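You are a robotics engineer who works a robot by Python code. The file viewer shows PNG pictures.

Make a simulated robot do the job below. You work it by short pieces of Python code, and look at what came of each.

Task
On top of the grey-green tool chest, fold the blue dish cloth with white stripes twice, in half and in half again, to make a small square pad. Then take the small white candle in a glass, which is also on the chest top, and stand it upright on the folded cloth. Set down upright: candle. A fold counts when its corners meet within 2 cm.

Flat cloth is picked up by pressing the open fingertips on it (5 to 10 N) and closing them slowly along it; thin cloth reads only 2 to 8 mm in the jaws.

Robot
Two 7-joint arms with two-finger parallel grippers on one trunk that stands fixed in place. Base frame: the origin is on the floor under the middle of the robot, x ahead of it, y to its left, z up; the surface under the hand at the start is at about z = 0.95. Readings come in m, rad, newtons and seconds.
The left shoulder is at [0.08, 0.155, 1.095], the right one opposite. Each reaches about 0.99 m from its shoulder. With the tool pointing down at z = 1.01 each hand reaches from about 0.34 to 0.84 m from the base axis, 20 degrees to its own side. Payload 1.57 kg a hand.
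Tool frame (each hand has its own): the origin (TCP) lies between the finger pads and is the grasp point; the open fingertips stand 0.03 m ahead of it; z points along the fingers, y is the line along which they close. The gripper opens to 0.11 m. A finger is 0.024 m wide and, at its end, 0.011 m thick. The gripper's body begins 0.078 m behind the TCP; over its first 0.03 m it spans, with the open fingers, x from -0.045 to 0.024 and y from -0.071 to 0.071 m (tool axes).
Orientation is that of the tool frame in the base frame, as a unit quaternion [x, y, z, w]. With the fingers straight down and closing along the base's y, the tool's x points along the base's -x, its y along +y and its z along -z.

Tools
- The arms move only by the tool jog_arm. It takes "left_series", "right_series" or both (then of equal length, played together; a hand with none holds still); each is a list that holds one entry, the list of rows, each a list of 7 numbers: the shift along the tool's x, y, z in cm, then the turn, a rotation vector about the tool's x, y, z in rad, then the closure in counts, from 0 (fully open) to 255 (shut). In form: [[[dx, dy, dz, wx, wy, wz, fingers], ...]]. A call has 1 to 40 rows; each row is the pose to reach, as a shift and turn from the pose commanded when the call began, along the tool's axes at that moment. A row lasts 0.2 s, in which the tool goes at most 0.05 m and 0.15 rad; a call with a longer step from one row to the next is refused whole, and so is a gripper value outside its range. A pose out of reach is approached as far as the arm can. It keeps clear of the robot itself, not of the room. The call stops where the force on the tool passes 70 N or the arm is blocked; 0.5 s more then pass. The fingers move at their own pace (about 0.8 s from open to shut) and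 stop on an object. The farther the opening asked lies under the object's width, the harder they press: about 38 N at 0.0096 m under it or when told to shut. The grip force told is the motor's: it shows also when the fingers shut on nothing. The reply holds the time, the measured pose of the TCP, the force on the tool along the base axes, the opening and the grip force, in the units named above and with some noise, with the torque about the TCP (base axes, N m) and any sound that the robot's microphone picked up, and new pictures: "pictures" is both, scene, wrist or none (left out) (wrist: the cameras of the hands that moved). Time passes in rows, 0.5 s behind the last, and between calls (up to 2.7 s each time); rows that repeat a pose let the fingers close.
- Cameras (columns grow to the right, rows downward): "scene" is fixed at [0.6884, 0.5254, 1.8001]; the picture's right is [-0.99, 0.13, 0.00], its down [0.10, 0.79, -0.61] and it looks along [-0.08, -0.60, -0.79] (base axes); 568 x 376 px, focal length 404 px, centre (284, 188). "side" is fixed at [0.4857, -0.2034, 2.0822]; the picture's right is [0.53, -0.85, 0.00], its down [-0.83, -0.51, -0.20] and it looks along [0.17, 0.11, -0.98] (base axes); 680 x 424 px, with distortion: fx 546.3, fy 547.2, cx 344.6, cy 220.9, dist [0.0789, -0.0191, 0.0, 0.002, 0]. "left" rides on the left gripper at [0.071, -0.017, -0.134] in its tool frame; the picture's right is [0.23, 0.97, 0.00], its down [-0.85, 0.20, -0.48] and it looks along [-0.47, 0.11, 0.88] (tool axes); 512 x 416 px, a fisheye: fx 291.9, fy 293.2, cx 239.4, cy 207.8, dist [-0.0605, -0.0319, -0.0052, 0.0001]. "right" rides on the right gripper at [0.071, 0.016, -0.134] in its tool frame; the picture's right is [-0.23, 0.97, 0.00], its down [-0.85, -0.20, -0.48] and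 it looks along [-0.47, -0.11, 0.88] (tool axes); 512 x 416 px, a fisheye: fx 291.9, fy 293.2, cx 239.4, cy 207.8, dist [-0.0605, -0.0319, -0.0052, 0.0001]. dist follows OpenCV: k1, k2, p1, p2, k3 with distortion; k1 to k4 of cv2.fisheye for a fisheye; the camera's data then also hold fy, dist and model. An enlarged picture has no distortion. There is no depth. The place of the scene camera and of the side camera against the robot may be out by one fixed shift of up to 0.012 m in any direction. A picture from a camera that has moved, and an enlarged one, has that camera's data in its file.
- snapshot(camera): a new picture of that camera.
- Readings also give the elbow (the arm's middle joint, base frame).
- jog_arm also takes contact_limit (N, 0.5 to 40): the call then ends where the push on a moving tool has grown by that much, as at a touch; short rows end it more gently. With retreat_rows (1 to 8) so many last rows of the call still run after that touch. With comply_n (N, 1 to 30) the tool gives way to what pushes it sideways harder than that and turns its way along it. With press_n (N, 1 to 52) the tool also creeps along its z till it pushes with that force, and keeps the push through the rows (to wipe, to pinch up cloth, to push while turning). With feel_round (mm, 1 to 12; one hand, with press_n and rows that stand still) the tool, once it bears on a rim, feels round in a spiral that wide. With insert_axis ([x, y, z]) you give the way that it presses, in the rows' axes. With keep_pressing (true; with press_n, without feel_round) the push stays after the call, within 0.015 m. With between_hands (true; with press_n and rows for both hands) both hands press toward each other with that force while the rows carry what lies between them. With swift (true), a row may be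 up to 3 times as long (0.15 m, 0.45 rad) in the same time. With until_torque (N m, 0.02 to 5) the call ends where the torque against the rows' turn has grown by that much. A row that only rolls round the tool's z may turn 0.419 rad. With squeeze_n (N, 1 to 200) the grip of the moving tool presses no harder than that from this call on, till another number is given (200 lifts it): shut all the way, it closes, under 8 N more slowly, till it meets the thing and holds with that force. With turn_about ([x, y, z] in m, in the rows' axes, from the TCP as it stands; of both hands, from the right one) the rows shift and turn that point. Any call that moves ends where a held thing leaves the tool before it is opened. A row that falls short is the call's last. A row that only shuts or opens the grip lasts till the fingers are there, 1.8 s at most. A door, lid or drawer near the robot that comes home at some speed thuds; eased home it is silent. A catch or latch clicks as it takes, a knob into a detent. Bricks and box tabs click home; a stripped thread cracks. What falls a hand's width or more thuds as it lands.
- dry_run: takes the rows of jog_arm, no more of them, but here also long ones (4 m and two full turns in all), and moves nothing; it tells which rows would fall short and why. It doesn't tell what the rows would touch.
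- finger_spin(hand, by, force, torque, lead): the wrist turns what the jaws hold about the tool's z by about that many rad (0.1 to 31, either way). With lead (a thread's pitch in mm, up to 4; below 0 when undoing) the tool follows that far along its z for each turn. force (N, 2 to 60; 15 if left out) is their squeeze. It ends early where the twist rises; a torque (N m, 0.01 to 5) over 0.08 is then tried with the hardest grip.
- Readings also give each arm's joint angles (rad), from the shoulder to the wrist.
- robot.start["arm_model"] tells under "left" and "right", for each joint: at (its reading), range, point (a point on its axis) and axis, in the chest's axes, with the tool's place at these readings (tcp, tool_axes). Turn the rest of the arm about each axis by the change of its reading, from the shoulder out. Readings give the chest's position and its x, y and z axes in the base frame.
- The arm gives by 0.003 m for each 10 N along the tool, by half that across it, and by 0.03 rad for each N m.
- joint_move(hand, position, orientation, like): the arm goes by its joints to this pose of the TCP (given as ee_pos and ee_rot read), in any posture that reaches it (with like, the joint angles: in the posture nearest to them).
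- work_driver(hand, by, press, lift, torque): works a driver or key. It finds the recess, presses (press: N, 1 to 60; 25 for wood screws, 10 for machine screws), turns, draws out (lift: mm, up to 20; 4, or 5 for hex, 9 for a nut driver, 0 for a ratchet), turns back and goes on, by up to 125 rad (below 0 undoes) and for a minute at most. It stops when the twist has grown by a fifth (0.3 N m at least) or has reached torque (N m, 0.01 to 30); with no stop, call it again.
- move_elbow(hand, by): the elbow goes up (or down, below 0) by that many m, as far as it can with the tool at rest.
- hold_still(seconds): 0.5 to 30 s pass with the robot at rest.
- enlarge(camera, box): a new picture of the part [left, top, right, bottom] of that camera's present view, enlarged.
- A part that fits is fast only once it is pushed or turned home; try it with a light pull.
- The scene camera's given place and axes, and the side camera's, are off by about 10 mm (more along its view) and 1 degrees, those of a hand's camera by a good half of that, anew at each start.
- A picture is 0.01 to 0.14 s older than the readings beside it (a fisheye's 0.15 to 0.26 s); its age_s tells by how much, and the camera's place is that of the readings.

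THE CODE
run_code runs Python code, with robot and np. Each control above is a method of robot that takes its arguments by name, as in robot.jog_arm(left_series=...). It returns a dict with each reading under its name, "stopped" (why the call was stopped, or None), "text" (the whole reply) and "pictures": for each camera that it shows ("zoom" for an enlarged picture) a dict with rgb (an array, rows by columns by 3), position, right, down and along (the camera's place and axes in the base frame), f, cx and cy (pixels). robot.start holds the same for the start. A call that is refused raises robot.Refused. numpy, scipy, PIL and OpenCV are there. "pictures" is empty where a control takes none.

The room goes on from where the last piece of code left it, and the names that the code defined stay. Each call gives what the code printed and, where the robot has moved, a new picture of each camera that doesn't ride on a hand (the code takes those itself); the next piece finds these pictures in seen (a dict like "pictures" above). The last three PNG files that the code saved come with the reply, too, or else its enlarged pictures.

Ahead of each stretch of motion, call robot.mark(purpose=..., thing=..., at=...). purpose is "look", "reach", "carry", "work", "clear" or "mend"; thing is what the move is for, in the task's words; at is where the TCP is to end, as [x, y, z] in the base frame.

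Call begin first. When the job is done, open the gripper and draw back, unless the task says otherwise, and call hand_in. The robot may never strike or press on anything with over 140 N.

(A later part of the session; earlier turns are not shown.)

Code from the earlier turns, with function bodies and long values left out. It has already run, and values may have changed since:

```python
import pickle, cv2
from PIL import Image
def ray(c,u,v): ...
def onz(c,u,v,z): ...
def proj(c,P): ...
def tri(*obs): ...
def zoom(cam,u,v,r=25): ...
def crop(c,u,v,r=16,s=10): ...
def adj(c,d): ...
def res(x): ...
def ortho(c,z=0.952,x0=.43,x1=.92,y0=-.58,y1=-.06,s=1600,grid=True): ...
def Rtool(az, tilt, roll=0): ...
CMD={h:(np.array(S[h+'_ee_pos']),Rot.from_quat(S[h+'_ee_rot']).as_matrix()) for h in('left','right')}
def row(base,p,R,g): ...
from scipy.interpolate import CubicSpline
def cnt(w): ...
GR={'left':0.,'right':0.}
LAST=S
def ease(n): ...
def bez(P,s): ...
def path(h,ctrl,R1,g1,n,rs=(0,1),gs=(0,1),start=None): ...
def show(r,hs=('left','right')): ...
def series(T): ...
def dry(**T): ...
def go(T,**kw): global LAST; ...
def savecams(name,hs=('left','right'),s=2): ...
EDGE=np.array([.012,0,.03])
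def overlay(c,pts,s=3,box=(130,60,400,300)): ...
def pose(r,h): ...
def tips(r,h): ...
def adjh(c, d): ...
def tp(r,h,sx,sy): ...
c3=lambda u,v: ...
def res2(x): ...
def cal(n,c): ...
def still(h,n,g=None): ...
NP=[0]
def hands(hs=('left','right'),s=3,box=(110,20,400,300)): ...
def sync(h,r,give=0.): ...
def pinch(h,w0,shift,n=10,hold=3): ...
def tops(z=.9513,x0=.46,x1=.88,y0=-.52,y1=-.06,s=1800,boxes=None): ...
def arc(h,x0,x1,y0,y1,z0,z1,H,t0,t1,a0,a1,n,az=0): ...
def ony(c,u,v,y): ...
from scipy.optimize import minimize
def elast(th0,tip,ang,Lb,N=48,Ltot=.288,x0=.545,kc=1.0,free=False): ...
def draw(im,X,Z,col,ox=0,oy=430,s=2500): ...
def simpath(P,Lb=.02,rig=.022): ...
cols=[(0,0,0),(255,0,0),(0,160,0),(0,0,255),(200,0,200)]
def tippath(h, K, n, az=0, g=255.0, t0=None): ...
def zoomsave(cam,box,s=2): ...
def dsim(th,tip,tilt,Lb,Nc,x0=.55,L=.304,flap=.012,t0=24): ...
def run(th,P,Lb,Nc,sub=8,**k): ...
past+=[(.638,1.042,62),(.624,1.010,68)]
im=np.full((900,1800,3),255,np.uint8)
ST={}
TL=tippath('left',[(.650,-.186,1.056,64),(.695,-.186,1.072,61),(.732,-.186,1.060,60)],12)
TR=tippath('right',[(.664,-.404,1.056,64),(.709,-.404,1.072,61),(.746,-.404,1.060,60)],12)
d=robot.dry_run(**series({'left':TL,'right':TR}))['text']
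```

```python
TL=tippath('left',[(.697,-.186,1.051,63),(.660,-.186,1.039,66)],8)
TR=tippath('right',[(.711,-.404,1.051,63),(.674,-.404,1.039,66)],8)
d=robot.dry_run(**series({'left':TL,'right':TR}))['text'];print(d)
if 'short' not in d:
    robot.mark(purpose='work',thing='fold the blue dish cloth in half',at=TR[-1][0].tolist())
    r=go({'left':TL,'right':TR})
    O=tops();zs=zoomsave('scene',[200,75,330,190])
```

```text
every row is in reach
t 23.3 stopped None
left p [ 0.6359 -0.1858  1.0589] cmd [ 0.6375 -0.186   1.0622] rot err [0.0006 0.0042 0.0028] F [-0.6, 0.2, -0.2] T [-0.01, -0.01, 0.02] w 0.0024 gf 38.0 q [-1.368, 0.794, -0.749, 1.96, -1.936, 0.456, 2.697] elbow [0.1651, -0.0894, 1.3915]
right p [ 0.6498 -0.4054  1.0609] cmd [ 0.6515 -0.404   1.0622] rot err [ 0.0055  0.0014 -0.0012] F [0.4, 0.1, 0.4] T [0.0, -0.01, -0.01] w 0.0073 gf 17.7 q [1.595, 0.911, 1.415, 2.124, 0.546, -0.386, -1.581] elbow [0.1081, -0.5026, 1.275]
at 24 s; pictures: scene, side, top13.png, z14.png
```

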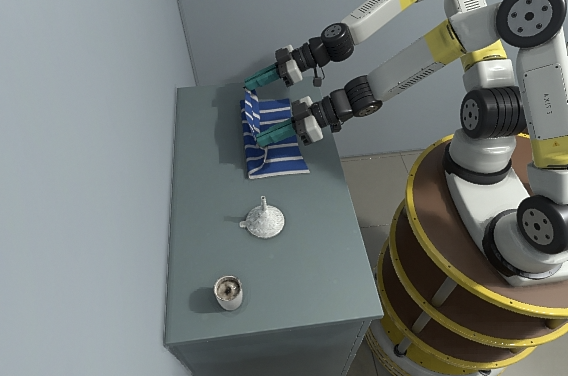

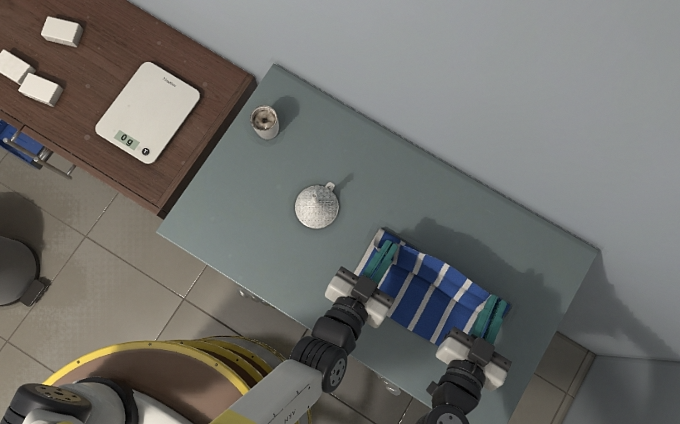

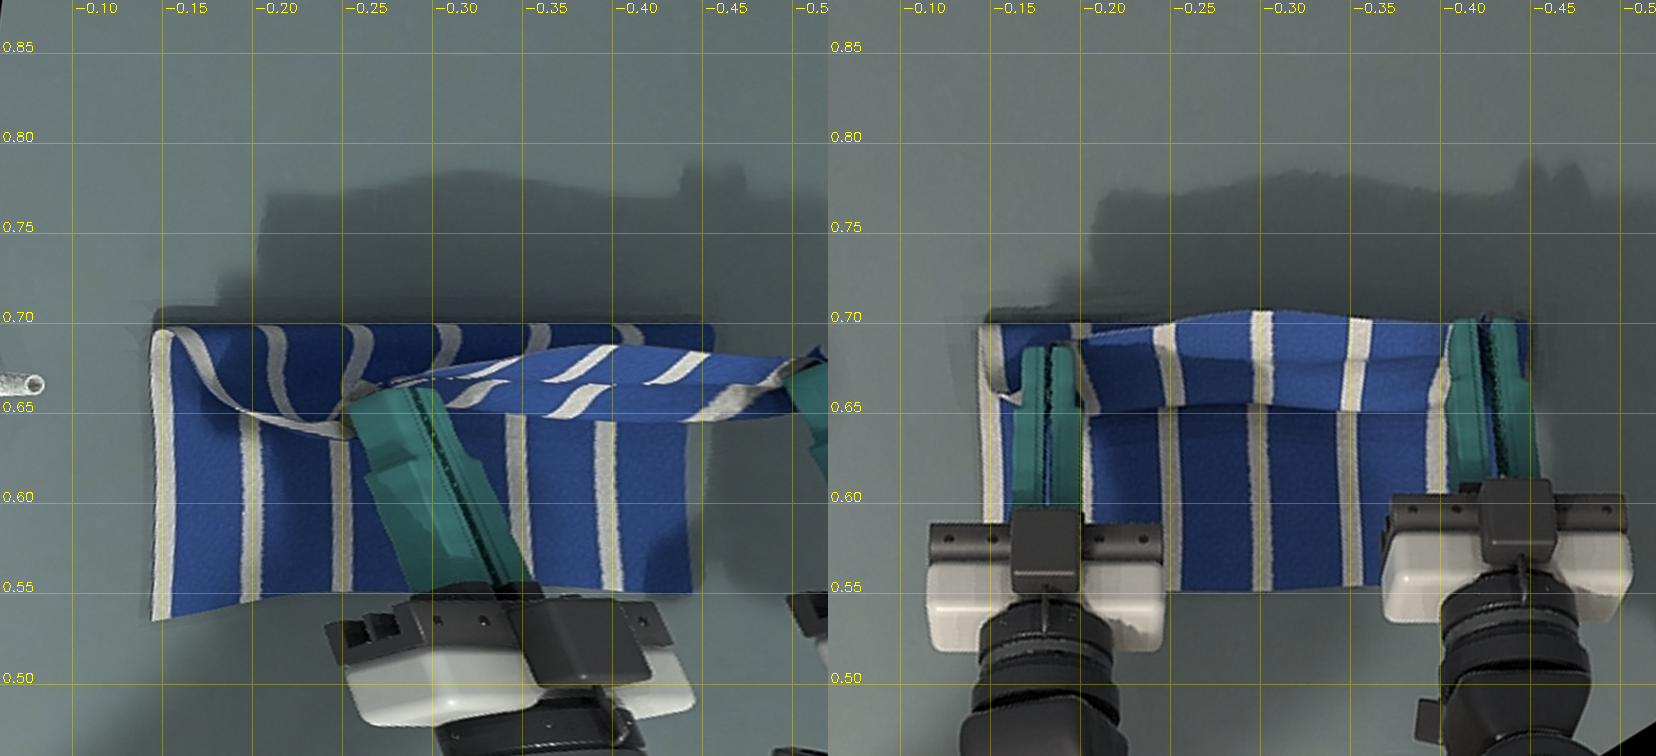

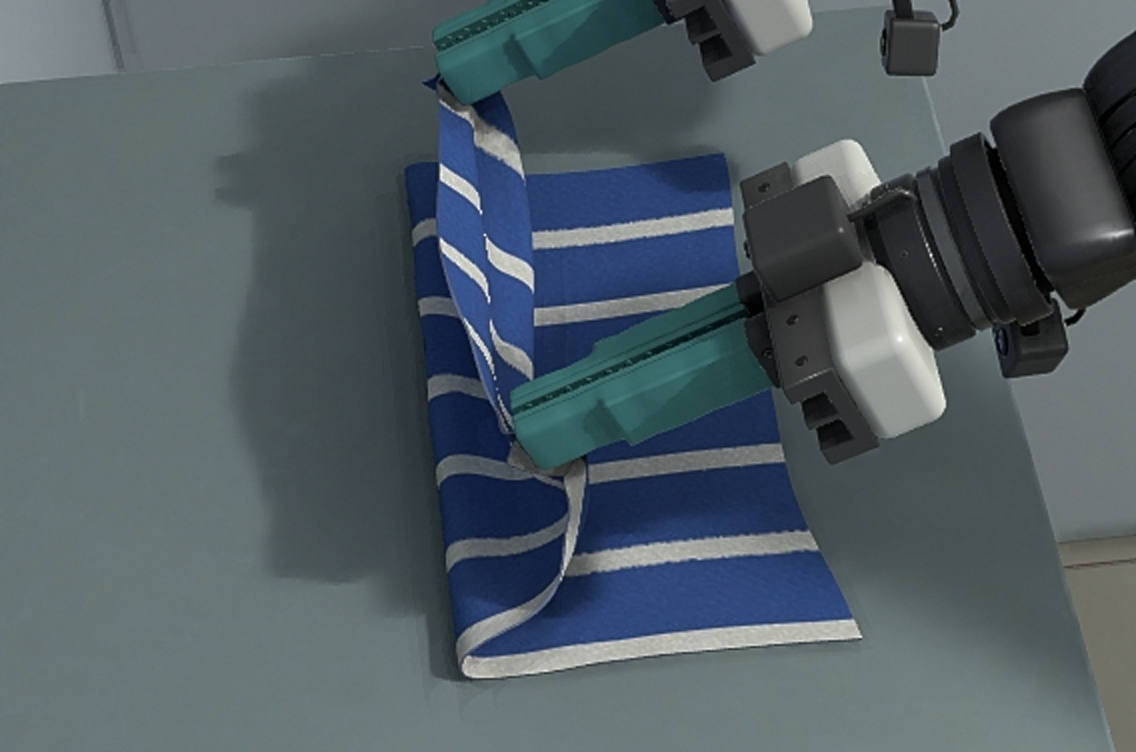

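```python
TL=tippath('left',[(.627,-.186,1.023,68),(.599,-.186,1.003,68)],8)
TR=tippath('right',[(.642,-.404,1.023,68),(.615,-.404,1.003,68)],8)
d=robot.dry_run(**series({'left':TL,'right':TR}))['text'];print(d)
if 'short' not in d:
    robot.mark(purpose='work',thing='fold the blue dish cloth in half',at=TR[-1][0].tolist())
    r=go({'left':TL,'right':TR})
    H6=hands(s=2,box=(40,0,480,330));O=tops(x1=.76,s=2200,y0=-.49,y1=-.11);zs=zoomsave('scene',[215,75,345,190])
```

```text
every row is in reach
t 25.7 stopped None
left p [ 0.5733 -0.186   1.0228] cmd [ 0.5757 -0.186   1.0254] rot err [-0.0005  0.0003 -0.0028] F [0.3, 0.6, -0.1] T [0.0, 0.04, 0.02] w 0.0024 gf 37.9 q [-1.405, 0.791, -0.62, 2.121, -2.0, 0.667, 2.868] elbow [0.1502, -0.0976, 1.3926]
right p [ 0.5902 -0.4024  1.0249] cmd [ 0.5917 -0.404   1.0254] rot err [ 0.0028 -0.0014 -0.0005] F [0.2, -0.4, -0.6] T [0.03, 0.0, 0.01] w 0.0073 gf 17.7 q [1.756, 1.079, 1.468, 2.299, 0.387, -0.48, -1.611] elbow [0.0539, -0.5261, 1.2162]
at 26 s; pictures: scene, side, hands15.png, top16.png, z17.png
```

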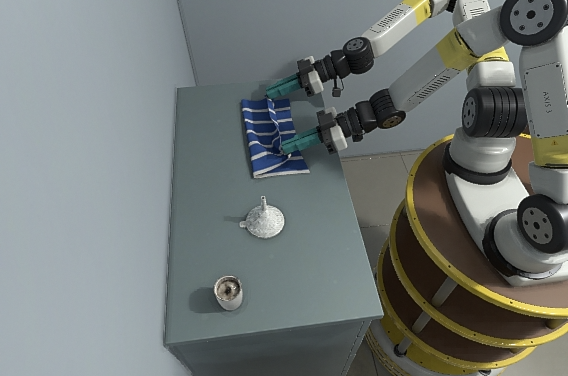

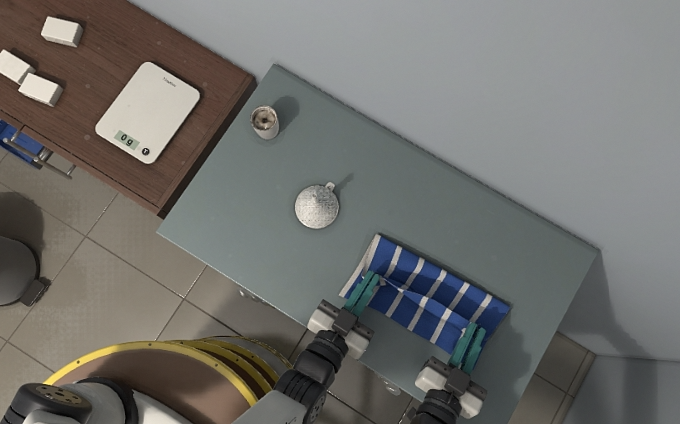

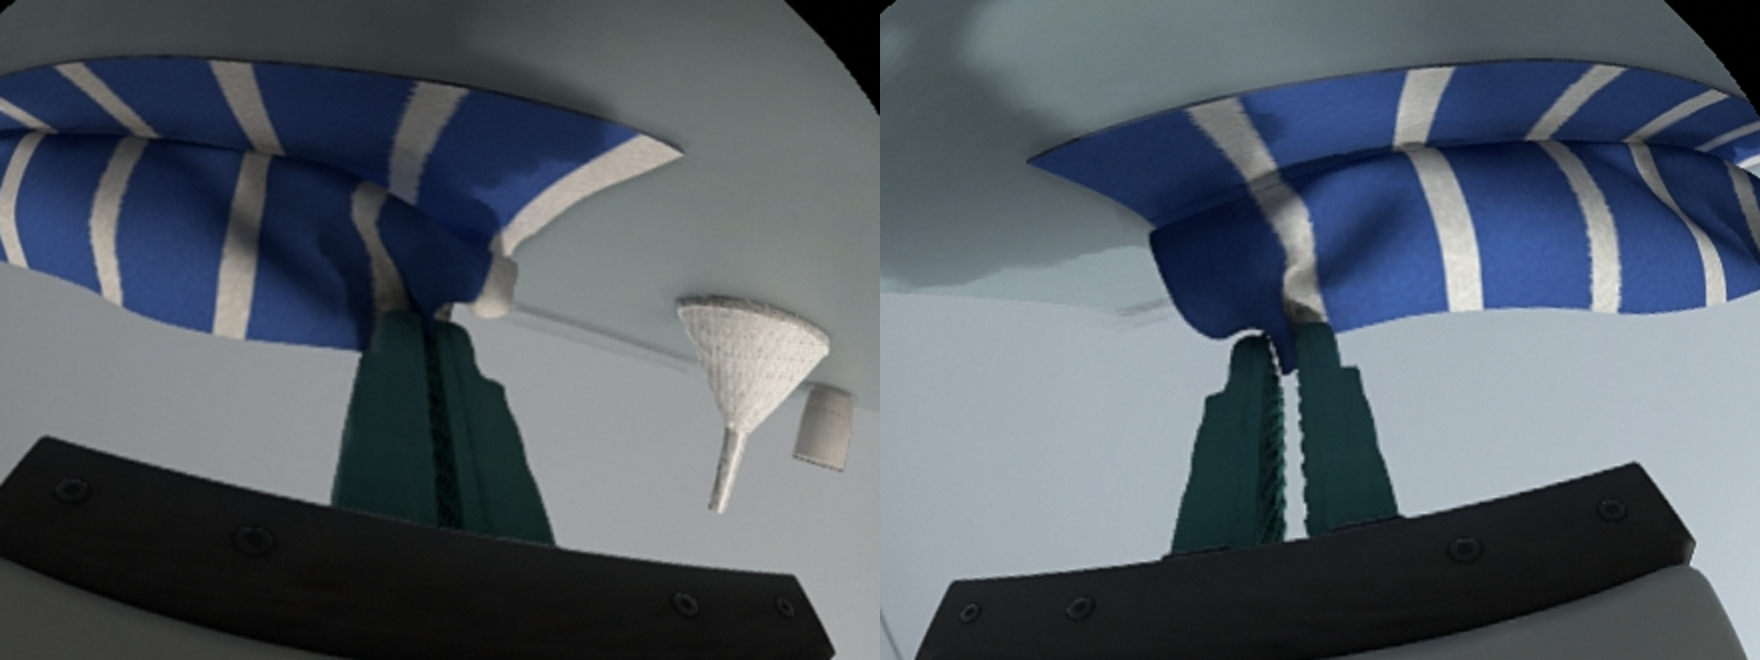

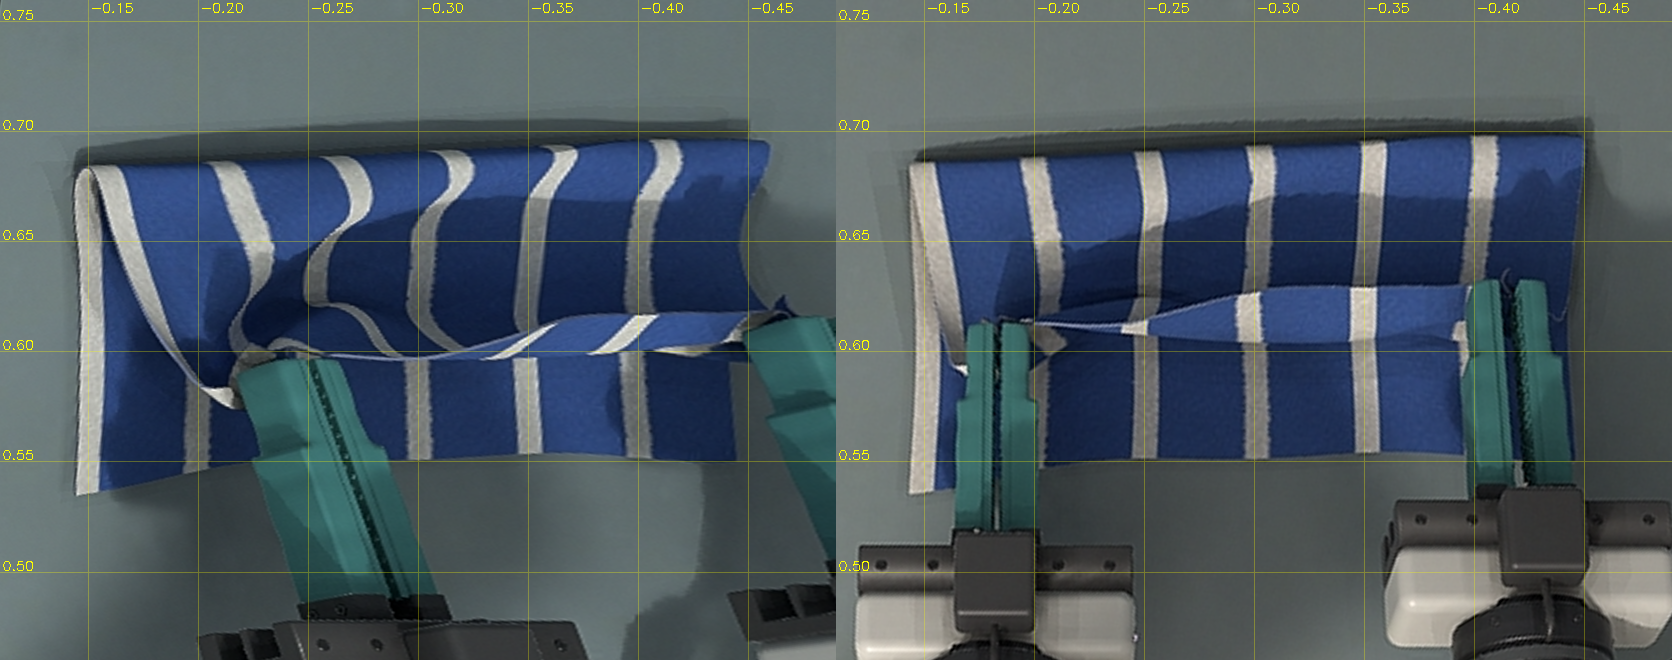

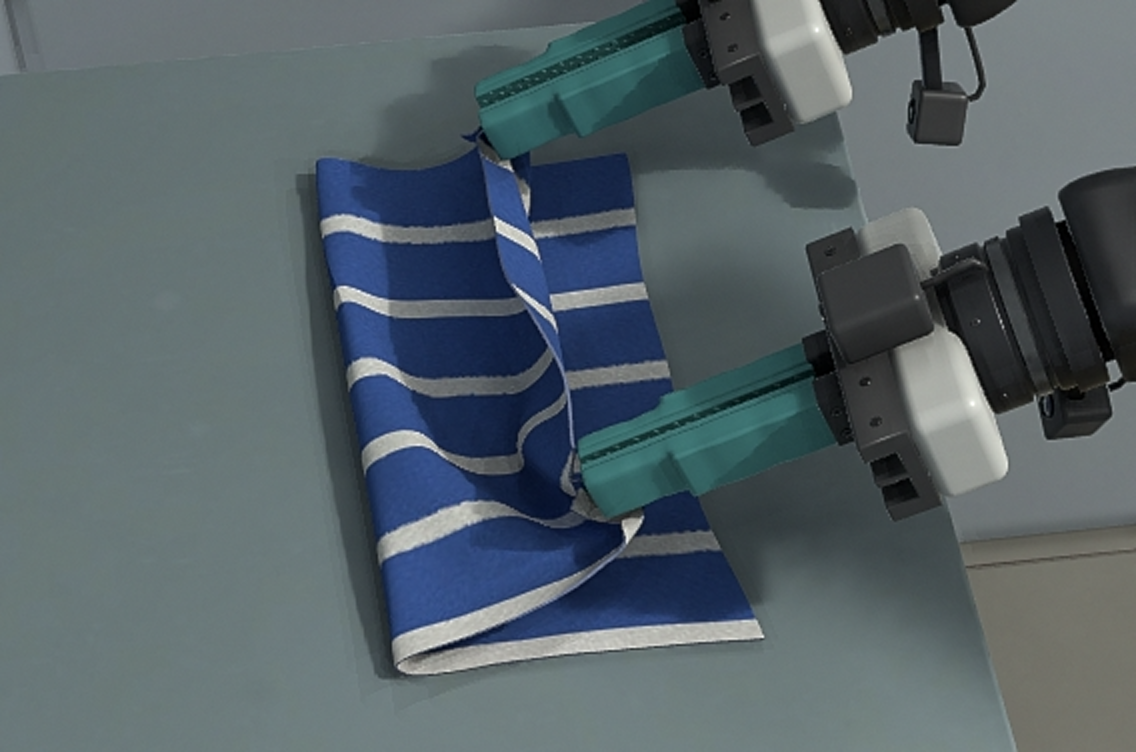

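```python
TL=tippath('left',[(.594,-.185,.993,68)],4)
TR=tippath('right',[(.604,-.405,.993,68)],4)
g45=cnt(.045)
TL+=[(TL[-1][0],TL[-1][1],g45)];TR+=[(TR[-1][0],TR[-1][1],g45)]
d=robot.dry_run(**series({'left':TL,'right':TR}))['text'];print(d)
if 'short' not in d:
    robot.mark(purpose='work',thing='lay down the edge of the blue dish cloth',at=TR[-1][0].tolist())
    r=go({'left':TL,'right':TR})
    H6=hands(s=2,box=(40,0,480,330));O=tops(x1=.76,s=2200,y0=-.49,y1=-.11);zs=zoomsave('scene',[215,75,345,190])
```

```text
every row is in reach
t 27.7 stopped None
left p [ 0.5683 -0.1849  1.0127] cmd [ 0.5707 -0.185   1.0154] rot err [ 0.0011  0.0003 -0.0017] F [0.6, 0.2, 0.1] T [-0.02, -0.02, -0.02] w 0.0446 gf 0.0 q [-1.4, 0.803, -0.604, 2.133, -2.014, 0.681, 2.896] elbow [0.1529, -0.0971, 1.3898]
right p [ 0.5799 -0.4055  1.0128] cmd [ 0.5807 -0.405   1.0154] rot err [ 0.0039  0.0031 -0.0022] F [0.5, 0.7, -0.1] T [0.02, 0.0, 0.02] w 0.0453 gf 0.1 q [1.785, 1.103, 1.459, 2.325, 0.356, -0.482, -1.613] elbow [0.0413, -0.5277, 1.2101]
at 28 s; pictures: scene, side, hands18.png, top19.png, z20.png
```

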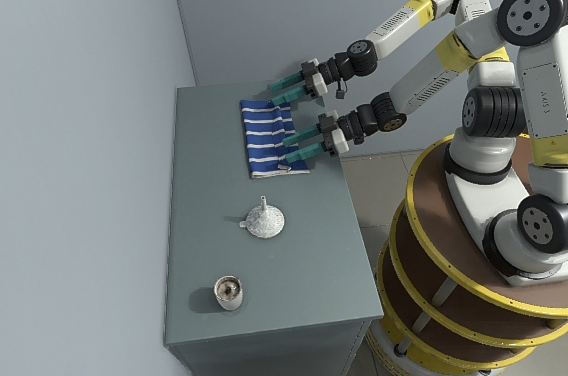

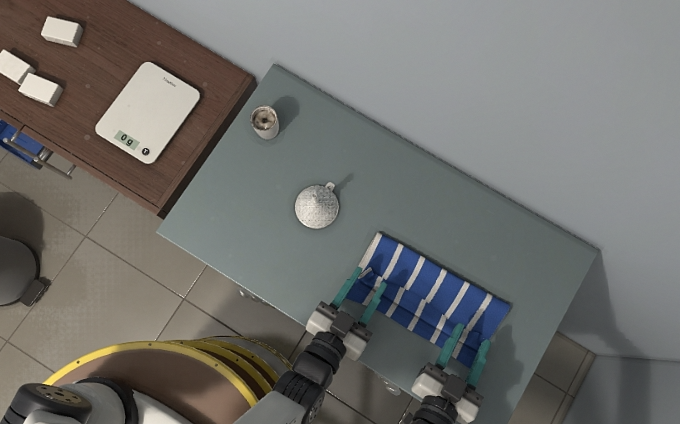

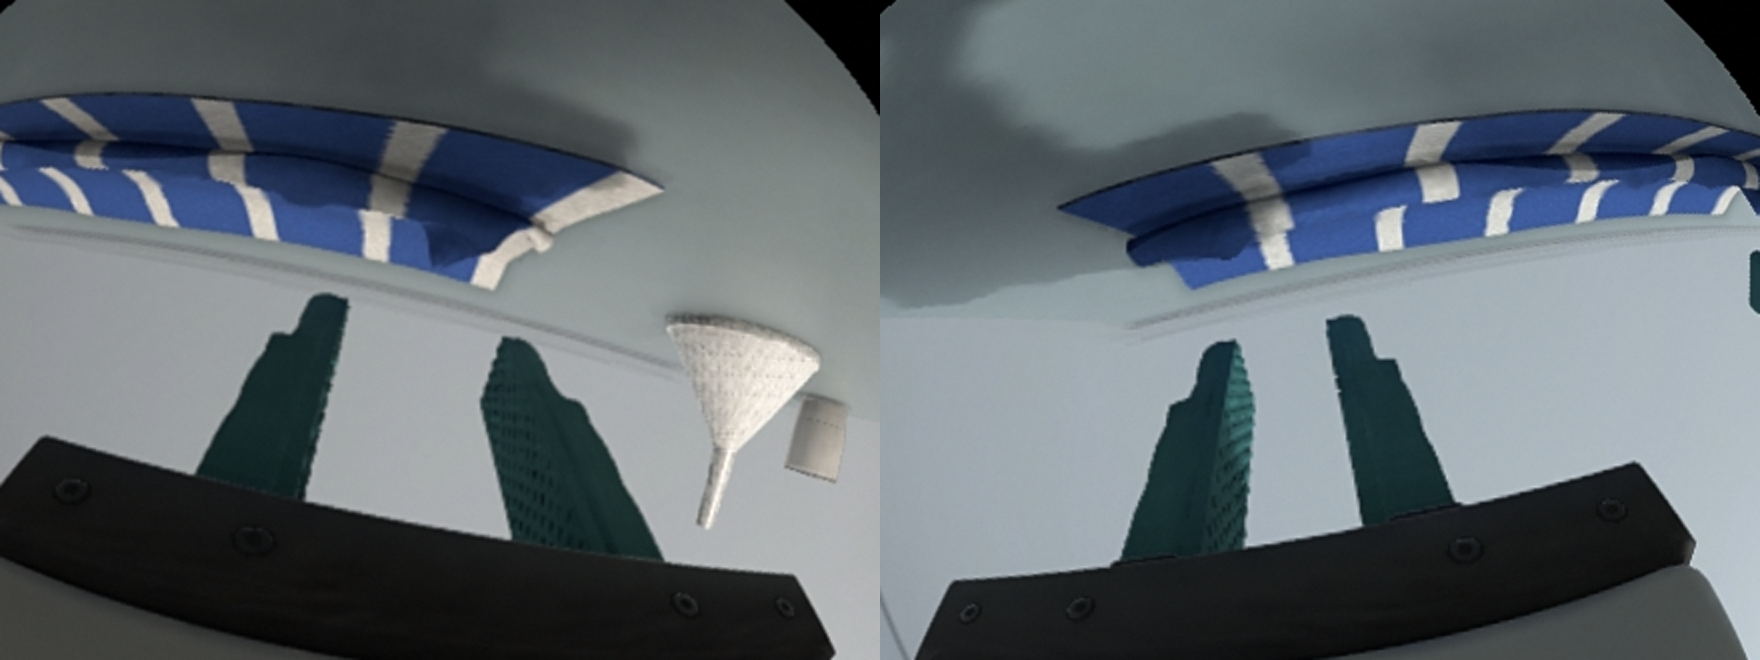

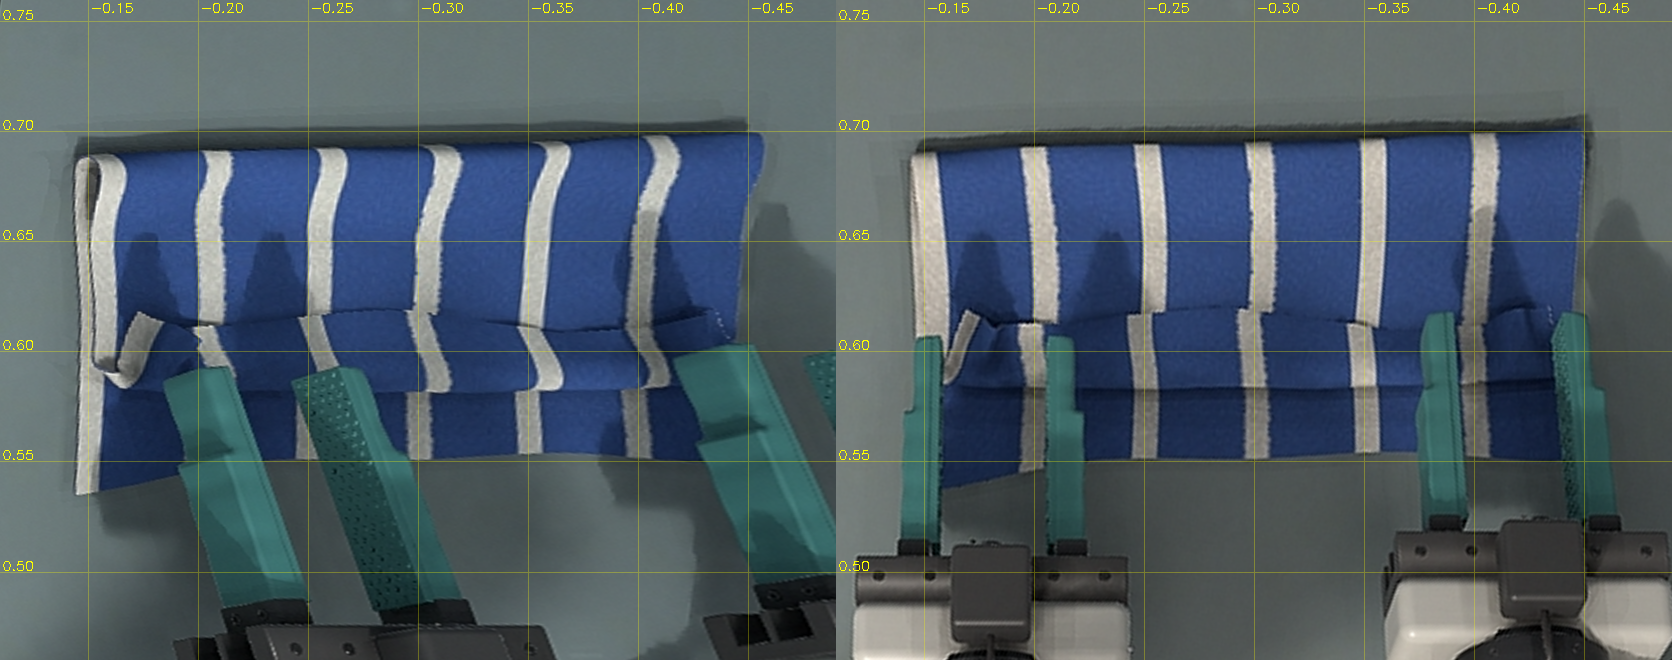

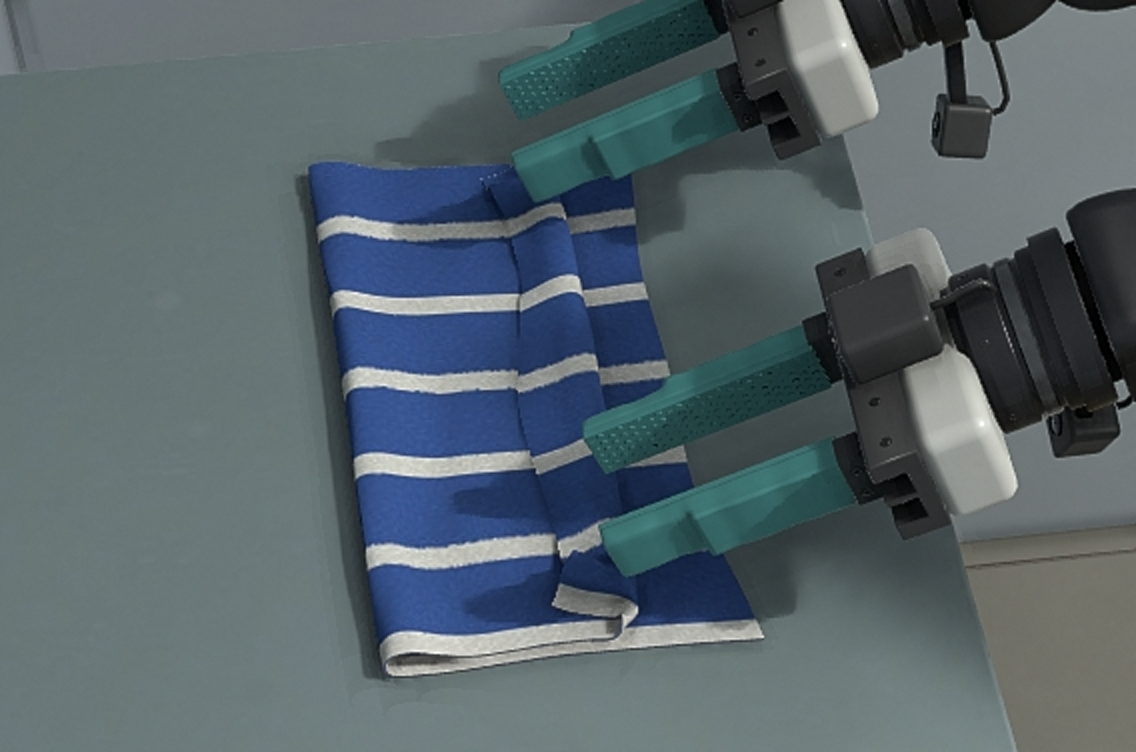

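```python
g70=cnt(.07)
def tippath2(h,K,n,g1,gs=(0,1),az=0,t0=None):
    W=tippath(h,K,n,az=az,t0=t0);g0=GR[h]
    return [(p,R,g0+(g1-g0)*float(np.clip((e-gs[0])/(gs[1]-gs[0]),0,1))) for (p,R,_),e in zip(W,ease(n))]
TL=tippath2('left',[(.612,-.200,1.000,35),(.626,-.211,.982,10),(.627,-.212,.963,5)],15,g70,gs=(0,.7))
TR=tippath2('right',[(.616,-.398,1.000,35),(.626,-.393,.982,10),(.627,-.393,.963,5)],15,g70,gs=(0,.7))
d=robot.dry_run(**series({'left':TL,'right':TR}))['text'];print(d)
if 'short' not in d:
    robot.mark(purpose='mend',thing='turned-back edge of the blue dish cloth',at=TR[-1][0].tolist())
    r=go({'left':TL,'right':TR})
    for h in('left','right'):
        p,R=pose(r,h);print(h,'tip',p+R@EDGE)
    H7=hands(s=2,box=(40,0,480,330));zs=zoomsave('scene',[215,75,345,190])
```

```text
every row is in reach
t 32.2 stopped None
left p [ 0.6344 -0.2106  0.9904] cmd [ 0.6363 -0.212   0.9939] rot err [-0.0019 -0.0028 -0.0021] F [-0.1, 0.2, -0.1] T [0.0, 0.0, -0.01] w 0.0697 gf 0.1 q [-0.539, 0.897, 0.164, 1.185, -0.346, 1.11, 0.796] elbow [0.3595, 0.0179, 1.3308]
right p [ 0.6346 -0.3933  0.9918] cmd [ 0.6363 -0.393   0.9939] rot err [ 0.004  -0.0008  0.0002] F [-0.1, -0.5, 0.3] T [0.0, -0.02, -0.03] w 0.0702 gf 0.2 q [0.178, 0.59, -0.307, 1.489, 0.08, 0.937, -0.473] elbow [0.3255, -0.255, 1.3876]
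left tip [ 0.6251 -0.2106  0.9594]
right tip [ 0.6253 -0.3932  0.9609]
at 32 s; pictures: scene, side, hands21.png, z22.png
```

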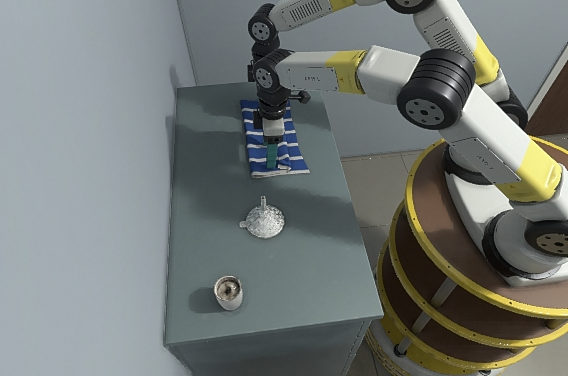

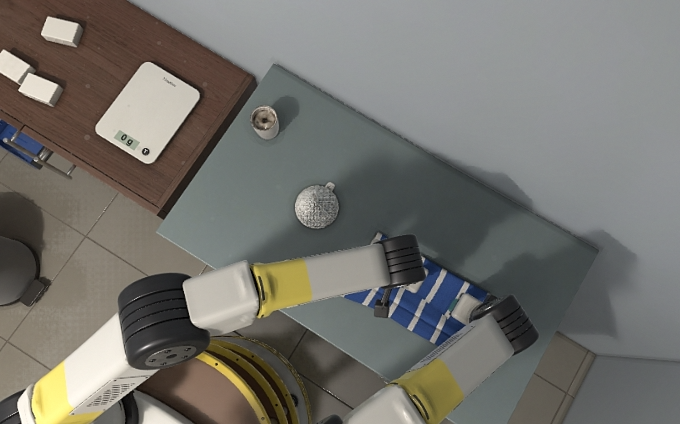

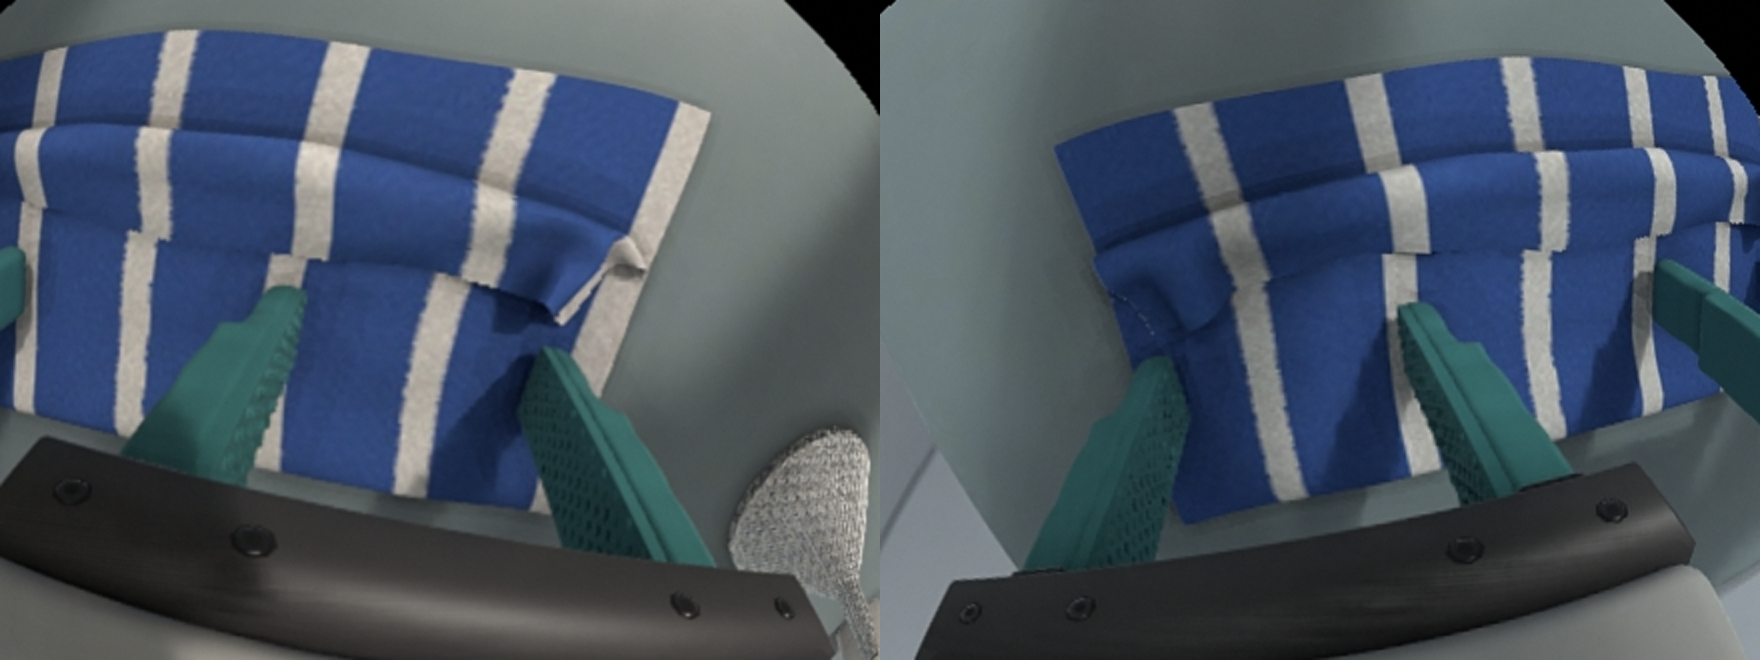

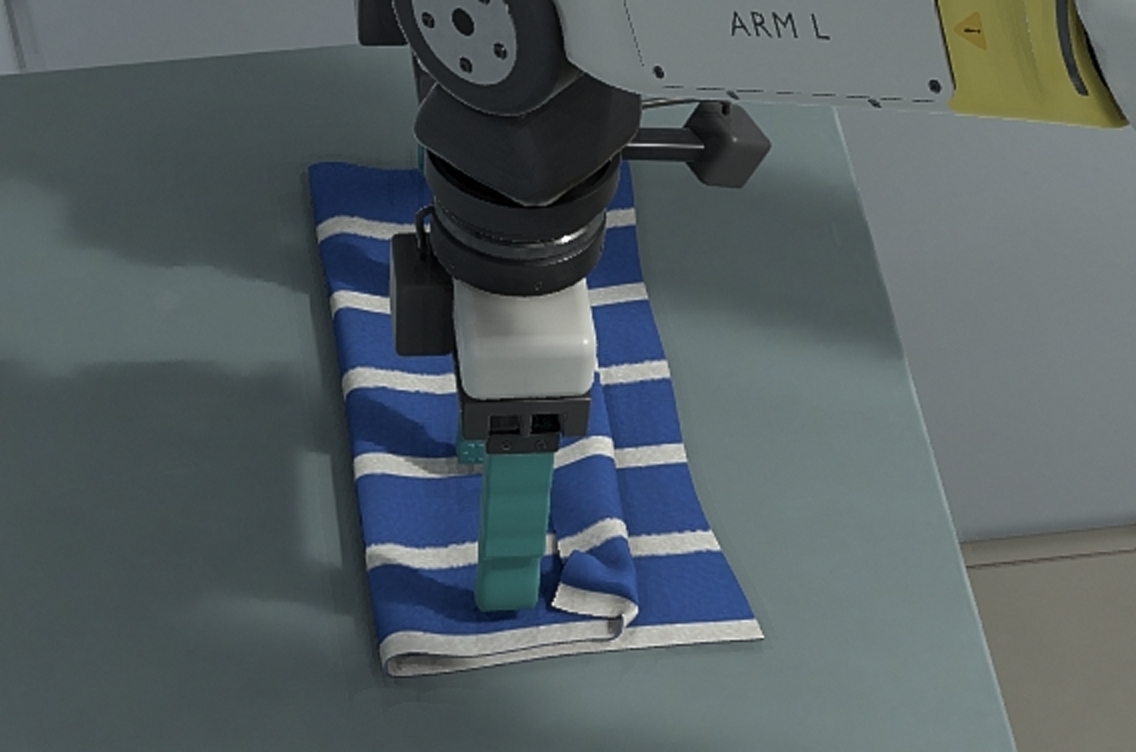

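```python
robot.mark(purpose='mend',thing='turned-back edge of the blue dish cloth',at=(CMD['right'][0]-[0,0,.008]).tolist())
r=go({'left':still('left',5),'right':still('right',5)},press_n=2)
def tipof(r,h):
    p,R=pose(r,h);return p+R@EDGE
for h in('left','right'): print(h,'tip',tipof(r,h))
H7=hands(s=2,box=(40,0,480,330))
```

```text
t 33.6 stopped None
left p [ 0.6359 -0.2116  0.986 ] cmd [ 0.6363 -0.212   0.9939] rot err [-0.0019 -0.0028 -0.0021] F [0.3, -0.1, -0.7] T [0.01, 0.02, -0.01] w 0.0697 gf 0.0 q [-0.539, 0.902, 0.162, 1.189, -0.346, 1.101, 0.796] elbow [0.361, 0.0154, 1.3306]
right p [ 0.6354 -0.3931  0.9881] cmd [ 0.6363 -0.393   0.9939] rot err [ 0.004  -0.0008  0.0002] F [0.0, 0.2, 0.2] T [0.0, -0.01, -0.03] w 0.0702 gf 0.1 q [0.178, 0.593, -0.305, 1.494, 0.082, 0.929, -0.473] elbow [0.3238, -0.2611, 1.3853]
left tip [ 0.6266 -0.2116  0.955 ]
right tip [ 0.6261 -0.393   0.9572]
at 34 s; pictures: scene, side, hands23.png
```

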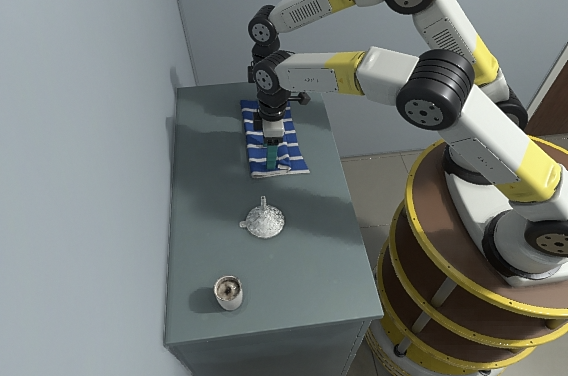

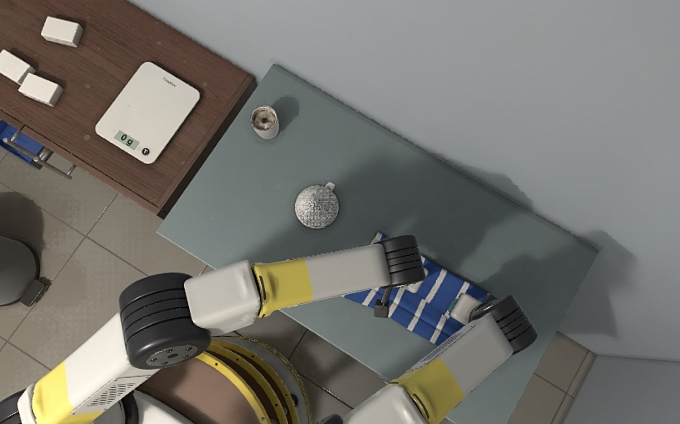

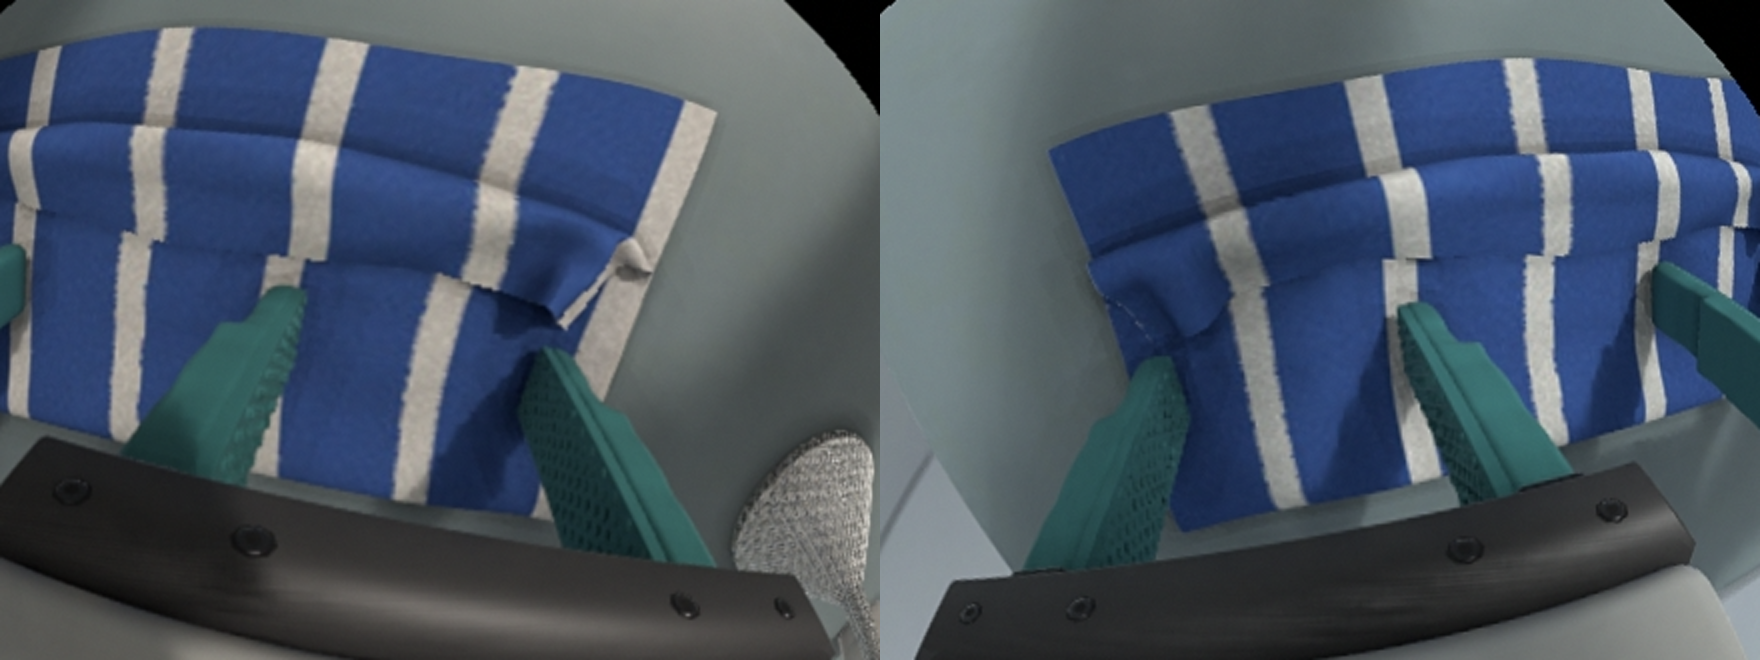

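```python
r=go({'left':still('left',5),'right':still('right',5)},press_n=2.5)
for h in('left','right'): print(h,'tip',tipof(r,h),r[h+'_mean force'])
```

```text
t 34.9 stopped None
left p [ 0.6355 -0.2125  0.9822] cmd [ 0.6363 -0.212   0.9939] rot err [-0.0019 -0.0008 -0.0021] F [-0.7, 0.2, 2.2] T [0.03, 0.02, 0.02] w 0.0697 gf 0.1 q [-0.539, 0.908, 0.161, 1.192, -0.347, 1.094, 0.798] elbow [0.3638, 0.0147, 1.3314]
right p [ 0.634  -0.3925  0.9838] cmd [ 0.6363 -0.393   0.9939] rot err [ 0.004  -0.0008  0.0002] F [0.6, 0.5, 0.7] T [0.04, 0.0, -0.02] w 0.0702 gf 0.0 q [0.182, 0.6, -0.304, 1.496, 0.084, 0.92, -0.475] elbow [0.3266, -0.2587, 1.3814]
left tip [ 0.6262 -0.2125  0.9513] [0.14, 0.24, 0.48]
right tip [ 0.6247 -0.3924  0.9529] [0.08, -0.03, 0.01]
at 35 s; pictures: scene, side
```

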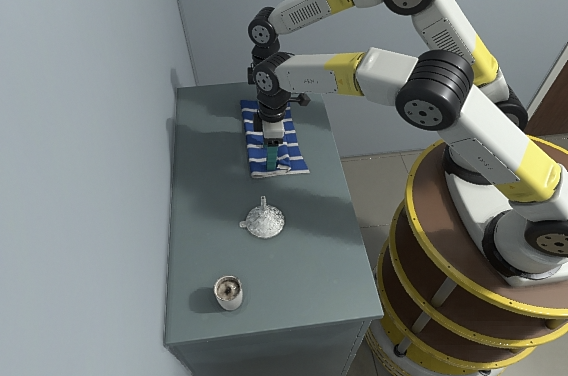

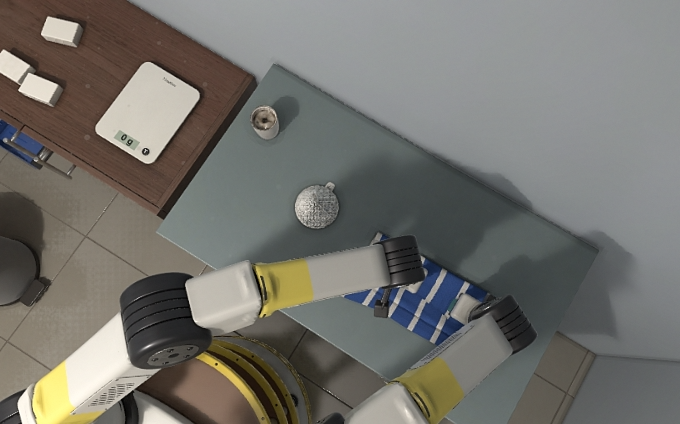

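```python
for h in('left','right'): sync(h,LAST,0)
def rel(h,D,g=None):
    p,R=CMD[h];return [(p+np.array(d),R,GR[h] if g is None else g) for d in D]
xs=-.04*ease(8)
TL=rel('left',[[0,0,.0025]]+[[a,0,.0025-.04*a] for a in xs])
TR=rel('right',[[0,0,.001]]+[[a,0,.001-.04*a] for a in xs])
robot.mark(purpose='mend',thing='brush out the turned-back edge of the blue dish cloth',at=TR[-1][0].tolist())
r=go({'left':TL,'right':TR})
for h in('left','right'): print(h,'tip',tipof(r,h))
H7=hands(s=2,box=(40,0,480,330));zs=zoomsave('scene',[215,75,345,190])
```

```text
t 37.2 stopped None
left p [ 0.5933 -0.2115  0.9859] cmd [ 0.5955 -0.2125  0.9863] rot err [-0.0019 -0.0028 -0.0021] F [0.0, 0.4, 0.6] T [-0.04, 0.03, 0.01] w 0.0697 gf 0.0 q [-0.571, 0.82, 0.155, 1.36, -0.346, 1.021, 0.859] elbow [0.34, 0.0188, 1.3604]
right p [ 0.5963 -0.3933  0.9867] cmd [ 0.594  -0.3925  0.9864] rot err [ 0.004  -0.0008  0.0002] F [-1.6, 0.3, 0.1] T [-0.02, 0.01, 0.01] w 0.0702 gf 0.1 q [0.187, 0.513, -0.312, 1.642, 0.068, 0.857, -0.496] elbow [0.2981, -0.2616, 1.4054]
left tip [ 0.584  -0.2115  0.9549]
right tip [ 0.587  -0.3932  0.9558]
at 37 s; pictures: scene, side, hands24.png, z25.png
```

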